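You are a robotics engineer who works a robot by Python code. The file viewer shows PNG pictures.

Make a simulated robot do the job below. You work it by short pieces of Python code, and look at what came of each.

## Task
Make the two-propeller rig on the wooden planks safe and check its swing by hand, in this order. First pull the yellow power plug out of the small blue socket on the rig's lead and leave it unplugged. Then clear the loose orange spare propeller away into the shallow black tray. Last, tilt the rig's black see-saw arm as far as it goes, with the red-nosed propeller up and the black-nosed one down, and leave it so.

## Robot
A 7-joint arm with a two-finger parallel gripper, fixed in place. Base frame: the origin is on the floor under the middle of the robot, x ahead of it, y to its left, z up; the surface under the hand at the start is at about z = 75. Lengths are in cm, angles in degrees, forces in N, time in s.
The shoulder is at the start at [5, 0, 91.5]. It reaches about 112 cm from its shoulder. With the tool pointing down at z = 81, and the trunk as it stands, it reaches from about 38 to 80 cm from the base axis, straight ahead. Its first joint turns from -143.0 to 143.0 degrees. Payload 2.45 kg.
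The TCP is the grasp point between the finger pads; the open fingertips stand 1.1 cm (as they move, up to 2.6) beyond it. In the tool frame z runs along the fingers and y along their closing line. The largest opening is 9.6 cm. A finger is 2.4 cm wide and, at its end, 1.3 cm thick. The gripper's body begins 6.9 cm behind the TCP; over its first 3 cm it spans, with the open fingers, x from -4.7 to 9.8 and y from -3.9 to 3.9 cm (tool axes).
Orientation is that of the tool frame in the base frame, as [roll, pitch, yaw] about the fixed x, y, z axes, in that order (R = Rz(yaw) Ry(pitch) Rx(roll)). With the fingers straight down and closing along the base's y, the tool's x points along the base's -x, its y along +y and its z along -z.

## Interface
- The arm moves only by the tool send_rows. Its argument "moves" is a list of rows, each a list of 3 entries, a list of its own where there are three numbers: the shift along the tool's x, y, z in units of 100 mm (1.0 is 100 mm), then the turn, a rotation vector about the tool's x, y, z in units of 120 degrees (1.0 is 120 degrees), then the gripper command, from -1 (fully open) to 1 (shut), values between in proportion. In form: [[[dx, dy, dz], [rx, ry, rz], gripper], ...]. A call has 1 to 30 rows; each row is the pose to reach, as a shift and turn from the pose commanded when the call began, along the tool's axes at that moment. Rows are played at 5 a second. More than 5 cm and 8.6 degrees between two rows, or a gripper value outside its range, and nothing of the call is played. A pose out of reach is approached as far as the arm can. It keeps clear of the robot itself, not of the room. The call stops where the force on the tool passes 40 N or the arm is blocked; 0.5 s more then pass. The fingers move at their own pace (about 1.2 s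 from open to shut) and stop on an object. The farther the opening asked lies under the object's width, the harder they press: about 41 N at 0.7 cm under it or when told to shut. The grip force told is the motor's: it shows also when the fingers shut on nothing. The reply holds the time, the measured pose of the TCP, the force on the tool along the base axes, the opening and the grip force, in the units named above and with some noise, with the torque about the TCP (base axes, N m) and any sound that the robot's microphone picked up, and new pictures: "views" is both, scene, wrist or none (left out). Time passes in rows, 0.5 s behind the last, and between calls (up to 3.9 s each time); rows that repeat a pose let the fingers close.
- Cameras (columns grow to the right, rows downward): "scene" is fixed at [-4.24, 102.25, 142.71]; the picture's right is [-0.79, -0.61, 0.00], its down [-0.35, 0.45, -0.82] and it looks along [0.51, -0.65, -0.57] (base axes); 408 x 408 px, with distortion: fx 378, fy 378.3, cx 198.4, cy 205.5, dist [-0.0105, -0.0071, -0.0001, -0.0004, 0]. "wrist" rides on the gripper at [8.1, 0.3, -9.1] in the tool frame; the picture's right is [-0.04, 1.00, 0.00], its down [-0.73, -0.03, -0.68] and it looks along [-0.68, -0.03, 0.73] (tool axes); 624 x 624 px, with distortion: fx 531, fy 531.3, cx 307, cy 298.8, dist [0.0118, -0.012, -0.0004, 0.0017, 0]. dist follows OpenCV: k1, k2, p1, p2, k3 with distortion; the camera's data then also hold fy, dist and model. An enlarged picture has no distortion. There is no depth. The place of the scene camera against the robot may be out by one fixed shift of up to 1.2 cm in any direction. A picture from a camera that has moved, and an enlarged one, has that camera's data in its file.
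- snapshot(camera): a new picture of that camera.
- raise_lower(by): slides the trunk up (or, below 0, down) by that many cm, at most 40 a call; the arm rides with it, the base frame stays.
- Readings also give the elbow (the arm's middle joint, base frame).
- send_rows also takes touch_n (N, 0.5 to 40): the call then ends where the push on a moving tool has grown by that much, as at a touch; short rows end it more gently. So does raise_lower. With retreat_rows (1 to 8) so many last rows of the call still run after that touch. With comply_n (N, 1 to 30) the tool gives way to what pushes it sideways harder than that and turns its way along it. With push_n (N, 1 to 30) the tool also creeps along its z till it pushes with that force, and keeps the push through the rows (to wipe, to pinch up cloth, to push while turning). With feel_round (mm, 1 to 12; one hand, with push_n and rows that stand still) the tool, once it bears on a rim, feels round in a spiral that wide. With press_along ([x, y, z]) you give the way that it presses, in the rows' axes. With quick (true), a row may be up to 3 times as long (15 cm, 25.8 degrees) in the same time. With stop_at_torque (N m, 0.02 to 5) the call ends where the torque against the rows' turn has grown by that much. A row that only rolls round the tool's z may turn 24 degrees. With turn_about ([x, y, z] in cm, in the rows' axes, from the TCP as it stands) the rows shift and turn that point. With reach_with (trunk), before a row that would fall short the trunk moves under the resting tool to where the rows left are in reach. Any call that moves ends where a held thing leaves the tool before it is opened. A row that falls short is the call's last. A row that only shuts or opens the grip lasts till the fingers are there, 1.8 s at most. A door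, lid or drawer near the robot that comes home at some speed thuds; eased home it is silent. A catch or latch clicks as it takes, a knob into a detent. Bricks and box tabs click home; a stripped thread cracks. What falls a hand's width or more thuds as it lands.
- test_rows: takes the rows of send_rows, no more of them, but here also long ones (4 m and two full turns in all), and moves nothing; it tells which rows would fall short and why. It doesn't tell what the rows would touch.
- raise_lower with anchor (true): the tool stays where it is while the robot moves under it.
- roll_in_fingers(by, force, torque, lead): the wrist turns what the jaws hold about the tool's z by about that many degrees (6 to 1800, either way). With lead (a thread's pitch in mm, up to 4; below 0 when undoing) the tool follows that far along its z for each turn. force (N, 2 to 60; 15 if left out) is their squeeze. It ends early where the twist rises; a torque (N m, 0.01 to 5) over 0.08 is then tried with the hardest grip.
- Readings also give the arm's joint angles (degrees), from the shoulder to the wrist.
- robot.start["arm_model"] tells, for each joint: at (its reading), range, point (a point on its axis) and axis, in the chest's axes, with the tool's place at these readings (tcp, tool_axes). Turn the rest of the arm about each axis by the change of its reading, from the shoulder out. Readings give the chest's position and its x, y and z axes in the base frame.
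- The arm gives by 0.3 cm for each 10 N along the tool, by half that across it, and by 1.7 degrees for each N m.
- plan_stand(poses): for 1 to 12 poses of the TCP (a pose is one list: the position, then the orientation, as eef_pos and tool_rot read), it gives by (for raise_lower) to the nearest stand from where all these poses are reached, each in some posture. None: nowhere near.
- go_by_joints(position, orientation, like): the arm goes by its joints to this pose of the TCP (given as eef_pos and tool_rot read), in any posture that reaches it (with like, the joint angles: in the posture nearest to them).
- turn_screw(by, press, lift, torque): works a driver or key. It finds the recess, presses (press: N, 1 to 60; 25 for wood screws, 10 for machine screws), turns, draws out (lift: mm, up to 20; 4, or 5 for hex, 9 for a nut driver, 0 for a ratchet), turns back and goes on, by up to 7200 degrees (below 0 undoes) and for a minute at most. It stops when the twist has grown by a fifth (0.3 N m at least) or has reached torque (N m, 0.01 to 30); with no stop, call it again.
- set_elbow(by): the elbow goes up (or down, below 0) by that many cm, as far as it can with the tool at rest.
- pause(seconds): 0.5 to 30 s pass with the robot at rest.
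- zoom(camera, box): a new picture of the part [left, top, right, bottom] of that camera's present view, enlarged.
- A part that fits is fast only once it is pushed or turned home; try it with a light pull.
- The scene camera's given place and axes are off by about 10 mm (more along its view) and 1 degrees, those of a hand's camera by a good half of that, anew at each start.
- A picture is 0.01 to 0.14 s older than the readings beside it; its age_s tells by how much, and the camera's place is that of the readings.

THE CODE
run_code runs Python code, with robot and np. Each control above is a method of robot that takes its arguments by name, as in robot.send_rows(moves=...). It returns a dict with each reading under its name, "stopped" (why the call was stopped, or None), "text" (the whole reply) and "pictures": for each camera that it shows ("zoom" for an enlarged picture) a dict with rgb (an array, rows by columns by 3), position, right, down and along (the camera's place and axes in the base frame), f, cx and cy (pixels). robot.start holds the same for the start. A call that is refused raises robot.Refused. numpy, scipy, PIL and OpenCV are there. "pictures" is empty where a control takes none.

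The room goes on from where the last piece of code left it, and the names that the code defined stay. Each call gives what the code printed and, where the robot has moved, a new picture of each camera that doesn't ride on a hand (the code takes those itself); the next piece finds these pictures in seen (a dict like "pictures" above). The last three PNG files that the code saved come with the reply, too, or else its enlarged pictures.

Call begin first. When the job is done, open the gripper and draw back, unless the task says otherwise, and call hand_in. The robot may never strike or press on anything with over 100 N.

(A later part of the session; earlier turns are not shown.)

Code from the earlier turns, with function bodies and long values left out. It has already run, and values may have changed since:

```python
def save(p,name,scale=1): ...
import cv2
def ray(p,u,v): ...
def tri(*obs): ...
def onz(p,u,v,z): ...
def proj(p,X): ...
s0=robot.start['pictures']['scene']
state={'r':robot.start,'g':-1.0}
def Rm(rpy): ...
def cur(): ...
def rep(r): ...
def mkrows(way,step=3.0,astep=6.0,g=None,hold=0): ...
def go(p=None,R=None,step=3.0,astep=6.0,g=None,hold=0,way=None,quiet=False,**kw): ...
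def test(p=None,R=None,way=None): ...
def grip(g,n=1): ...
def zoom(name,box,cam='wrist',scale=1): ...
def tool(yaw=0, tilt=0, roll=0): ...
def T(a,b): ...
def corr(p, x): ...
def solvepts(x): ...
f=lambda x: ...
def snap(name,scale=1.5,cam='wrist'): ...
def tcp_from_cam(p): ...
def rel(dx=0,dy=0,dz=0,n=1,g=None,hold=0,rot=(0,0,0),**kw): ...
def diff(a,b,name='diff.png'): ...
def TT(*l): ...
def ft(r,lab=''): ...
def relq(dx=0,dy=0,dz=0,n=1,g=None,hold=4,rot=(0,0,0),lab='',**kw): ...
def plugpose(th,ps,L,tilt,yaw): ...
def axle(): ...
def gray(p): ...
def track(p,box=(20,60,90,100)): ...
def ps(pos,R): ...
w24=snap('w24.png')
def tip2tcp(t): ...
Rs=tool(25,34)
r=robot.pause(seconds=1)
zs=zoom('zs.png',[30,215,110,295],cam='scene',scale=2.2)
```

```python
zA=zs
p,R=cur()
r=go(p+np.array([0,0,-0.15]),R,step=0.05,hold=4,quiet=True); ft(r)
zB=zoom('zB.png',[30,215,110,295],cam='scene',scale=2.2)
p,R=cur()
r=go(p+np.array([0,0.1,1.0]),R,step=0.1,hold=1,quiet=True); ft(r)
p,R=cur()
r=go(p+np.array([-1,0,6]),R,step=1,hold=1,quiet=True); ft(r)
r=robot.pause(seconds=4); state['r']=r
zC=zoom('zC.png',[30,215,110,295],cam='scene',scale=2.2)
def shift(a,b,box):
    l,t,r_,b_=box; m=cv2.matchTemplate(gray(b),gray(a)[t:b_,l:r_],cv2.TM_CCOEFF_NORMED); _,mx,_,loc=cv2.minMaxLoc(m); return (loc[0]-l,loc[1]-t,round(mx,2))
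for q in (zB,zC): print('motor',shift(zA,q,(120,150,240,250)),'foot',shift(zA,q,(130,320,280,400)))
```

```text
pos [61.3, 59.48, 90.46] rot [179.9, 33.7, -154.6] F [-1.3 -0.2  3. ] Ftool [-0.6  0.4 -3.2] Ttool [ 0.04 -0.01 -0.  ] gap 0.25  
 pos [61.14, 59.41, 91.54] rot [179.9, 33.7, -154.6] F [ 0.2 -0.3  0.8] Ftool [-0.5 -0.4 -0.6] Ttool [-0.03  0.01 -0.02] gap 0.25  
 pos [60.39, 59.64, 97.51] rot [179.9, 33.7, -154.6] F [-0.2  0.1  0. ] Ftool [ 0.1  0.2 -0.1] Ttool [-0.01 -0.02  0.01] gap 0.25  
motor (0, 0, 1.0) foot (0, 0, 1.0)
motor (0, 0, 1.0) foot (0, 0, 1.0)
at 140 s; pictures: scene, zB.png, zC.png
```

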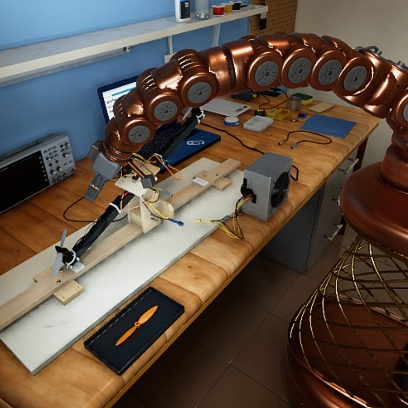

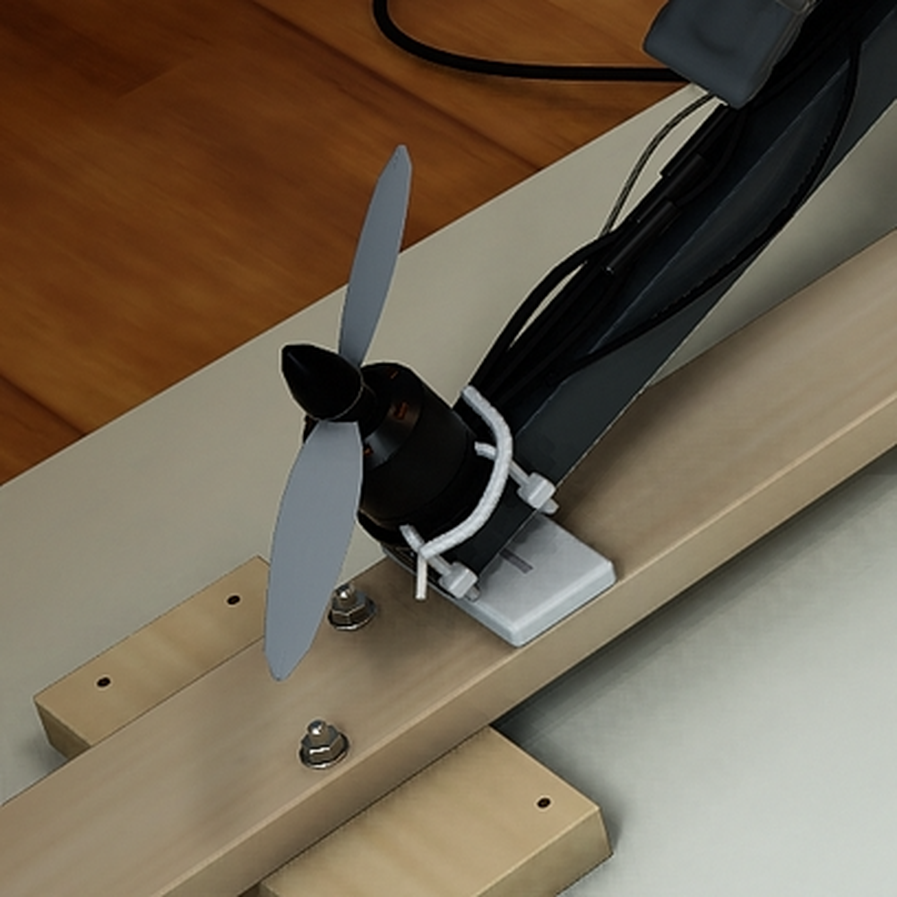

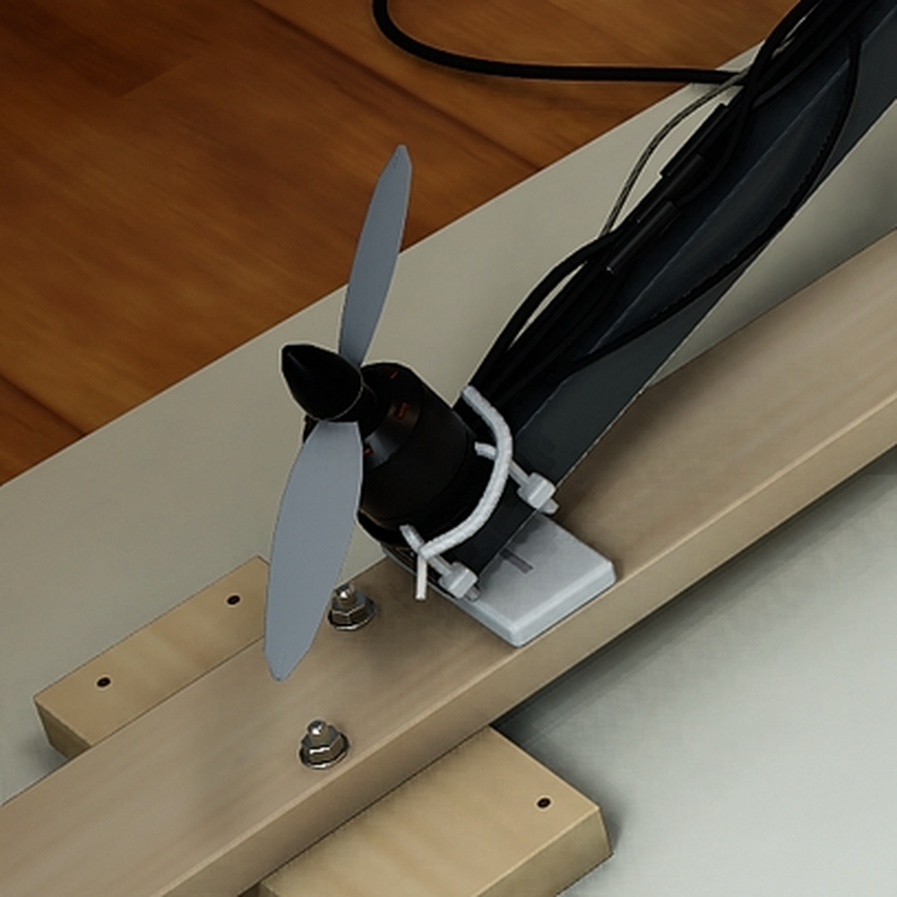

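```python
way=[([48,57,104],tool(20,28)),([38,44,112],tool(5,5))]
test(way=way)
r=go(way=way,step=2.5,hold=1,quiet=True); ft(r)
grip(-1,2)
r=robot.pause(seconds=10); state['r']=r
zD=robot.zoom(camera='scene',box=[30,215,110,295])['pictures']['zoom']; print('motor',shift(zA,zD,(120,150,240,250)))
w30=snap('w30.png')
zf=zoom('zf.png',[10,85,300,375],cam='scene',scale=2.4)
diff(s0,robot.snapshot(camera='scene')['pictures']['scene'])
```

```text
every row is in reach
 pos [37.64, 44.35, 112.04] rot [180.0, 5.4, -175.5] F [ 0.2 -0.3 -0.3] Ftool [-0.1 -0.3  0.3] Ttool [ 0.04 -0.02 -0.  ] gap 0.25  
t 144.7 pos [37.64, 44.36, 112.02] rot [-179.9, 5.4, -175.7] F [-0.5, -0.7, -1.0] T [0.02, -0.01, 0.01] gap 9.54 gf 0.1 stop None
    mean force: [-0.21, -0.1, 0.08]
    joint angles: [-45.6, 9.3, -7.1, 15.4, 8.5, 28.8, 48.0]
    elbow: [21.47, 26.41, 142.55]
    joints allow a turn about the tool's z of: [130.0, -230.0]
motor (0, 0, 1.0)
at 155 s; pictures: scene, w30.png, zf.png, diff.png
```

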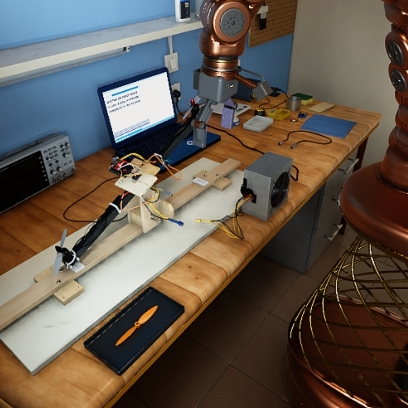

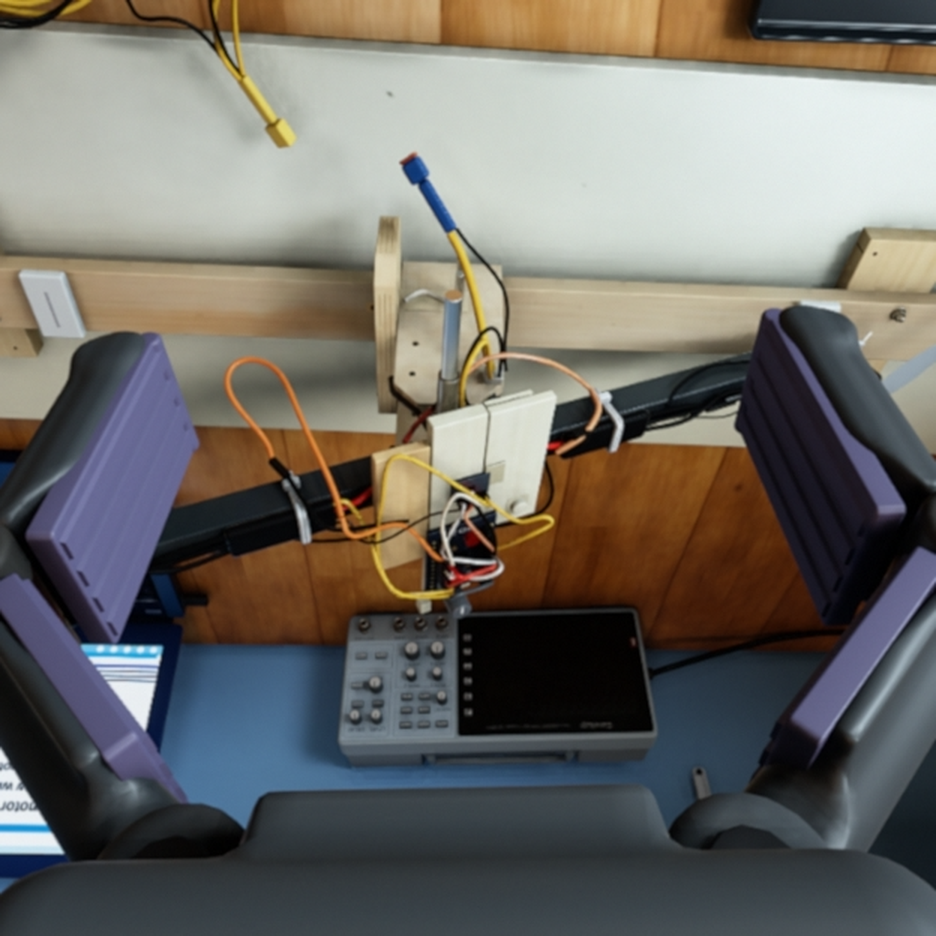

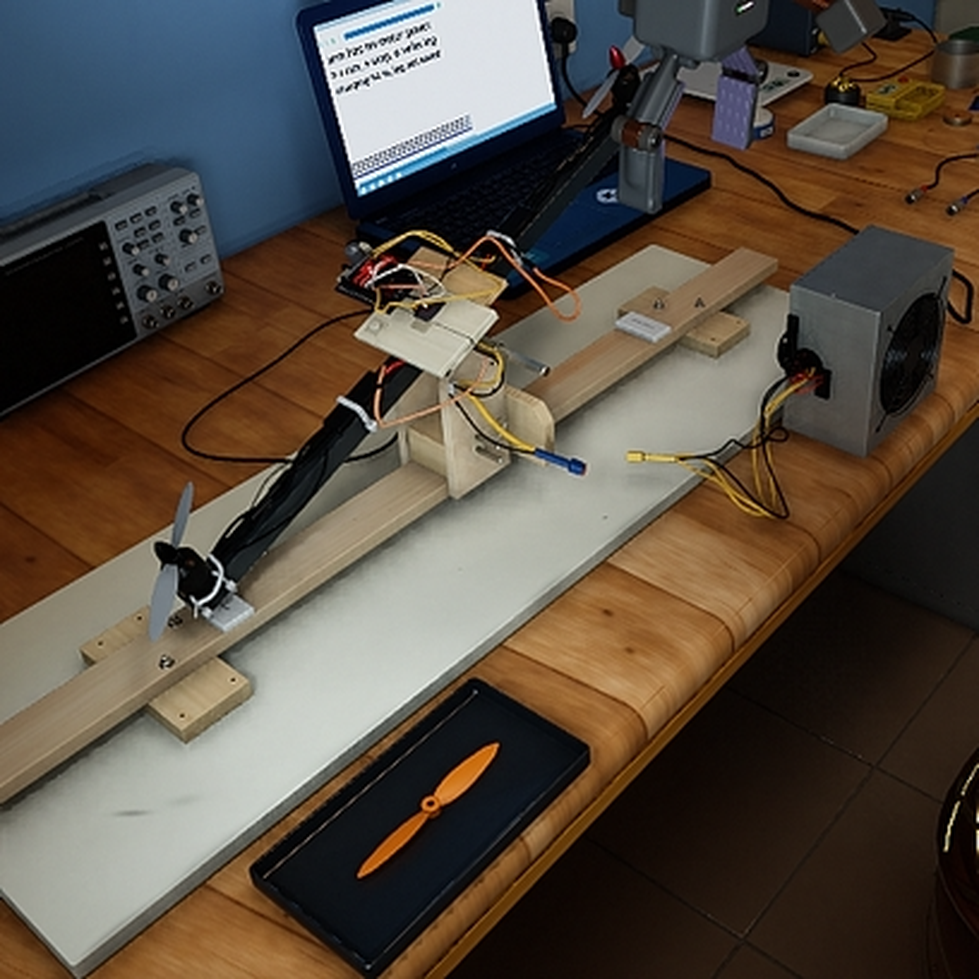

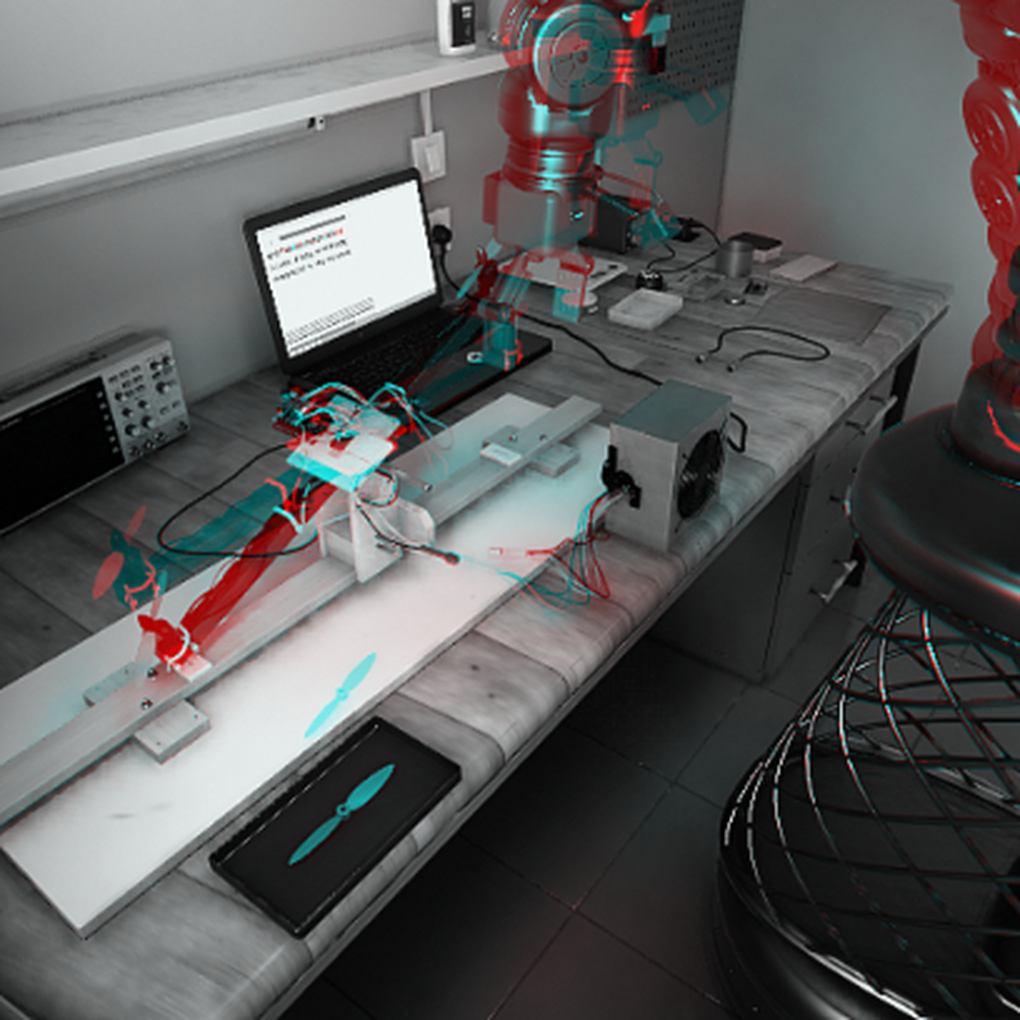

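```python
zl=zoom('zl.png',[98,68,178,148],cam='scene',scale=2.2)
print('plug tip',TT((w30,287,146),(w24,256,574)),'socket face',TT((w30,408,157),(w24,305,545)))
```

```text
plug tip (array([50.34, 35.27, 78.49]), [0.05, 0.05]) socket face (array([49.19, 42.18, 81.79]), [0.06, 0.06])
at 155 s; pictures: zl.png
```

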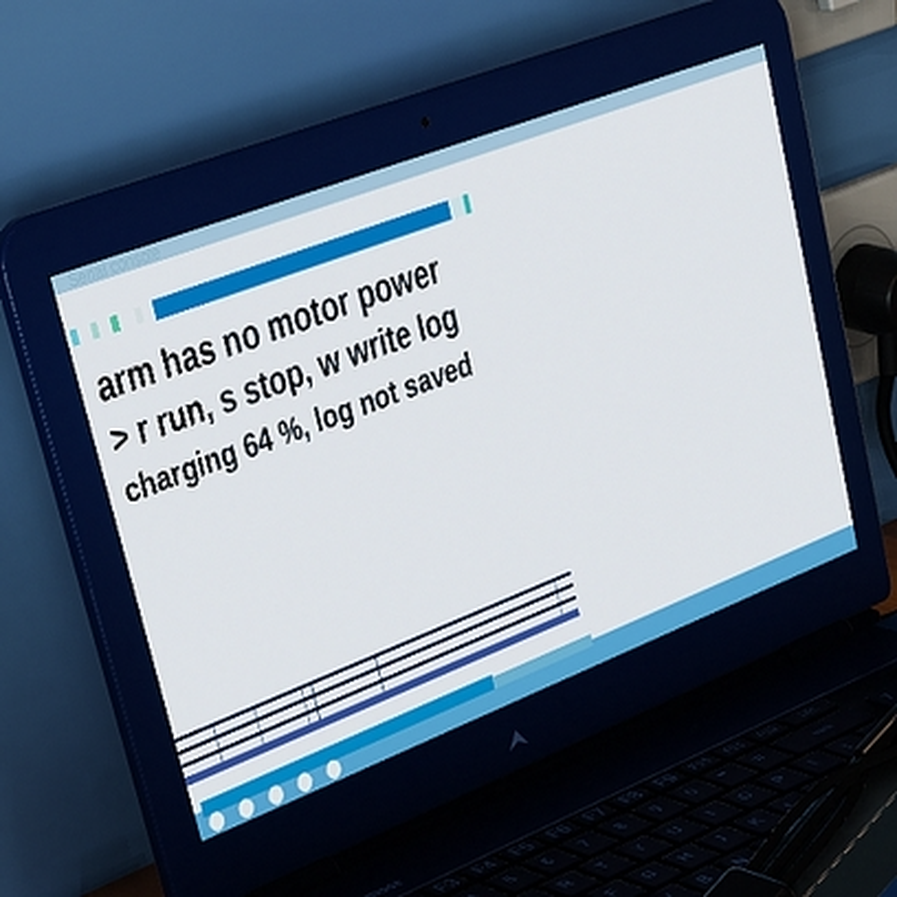

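Request:
hand_in()

```text
Handed in.
```

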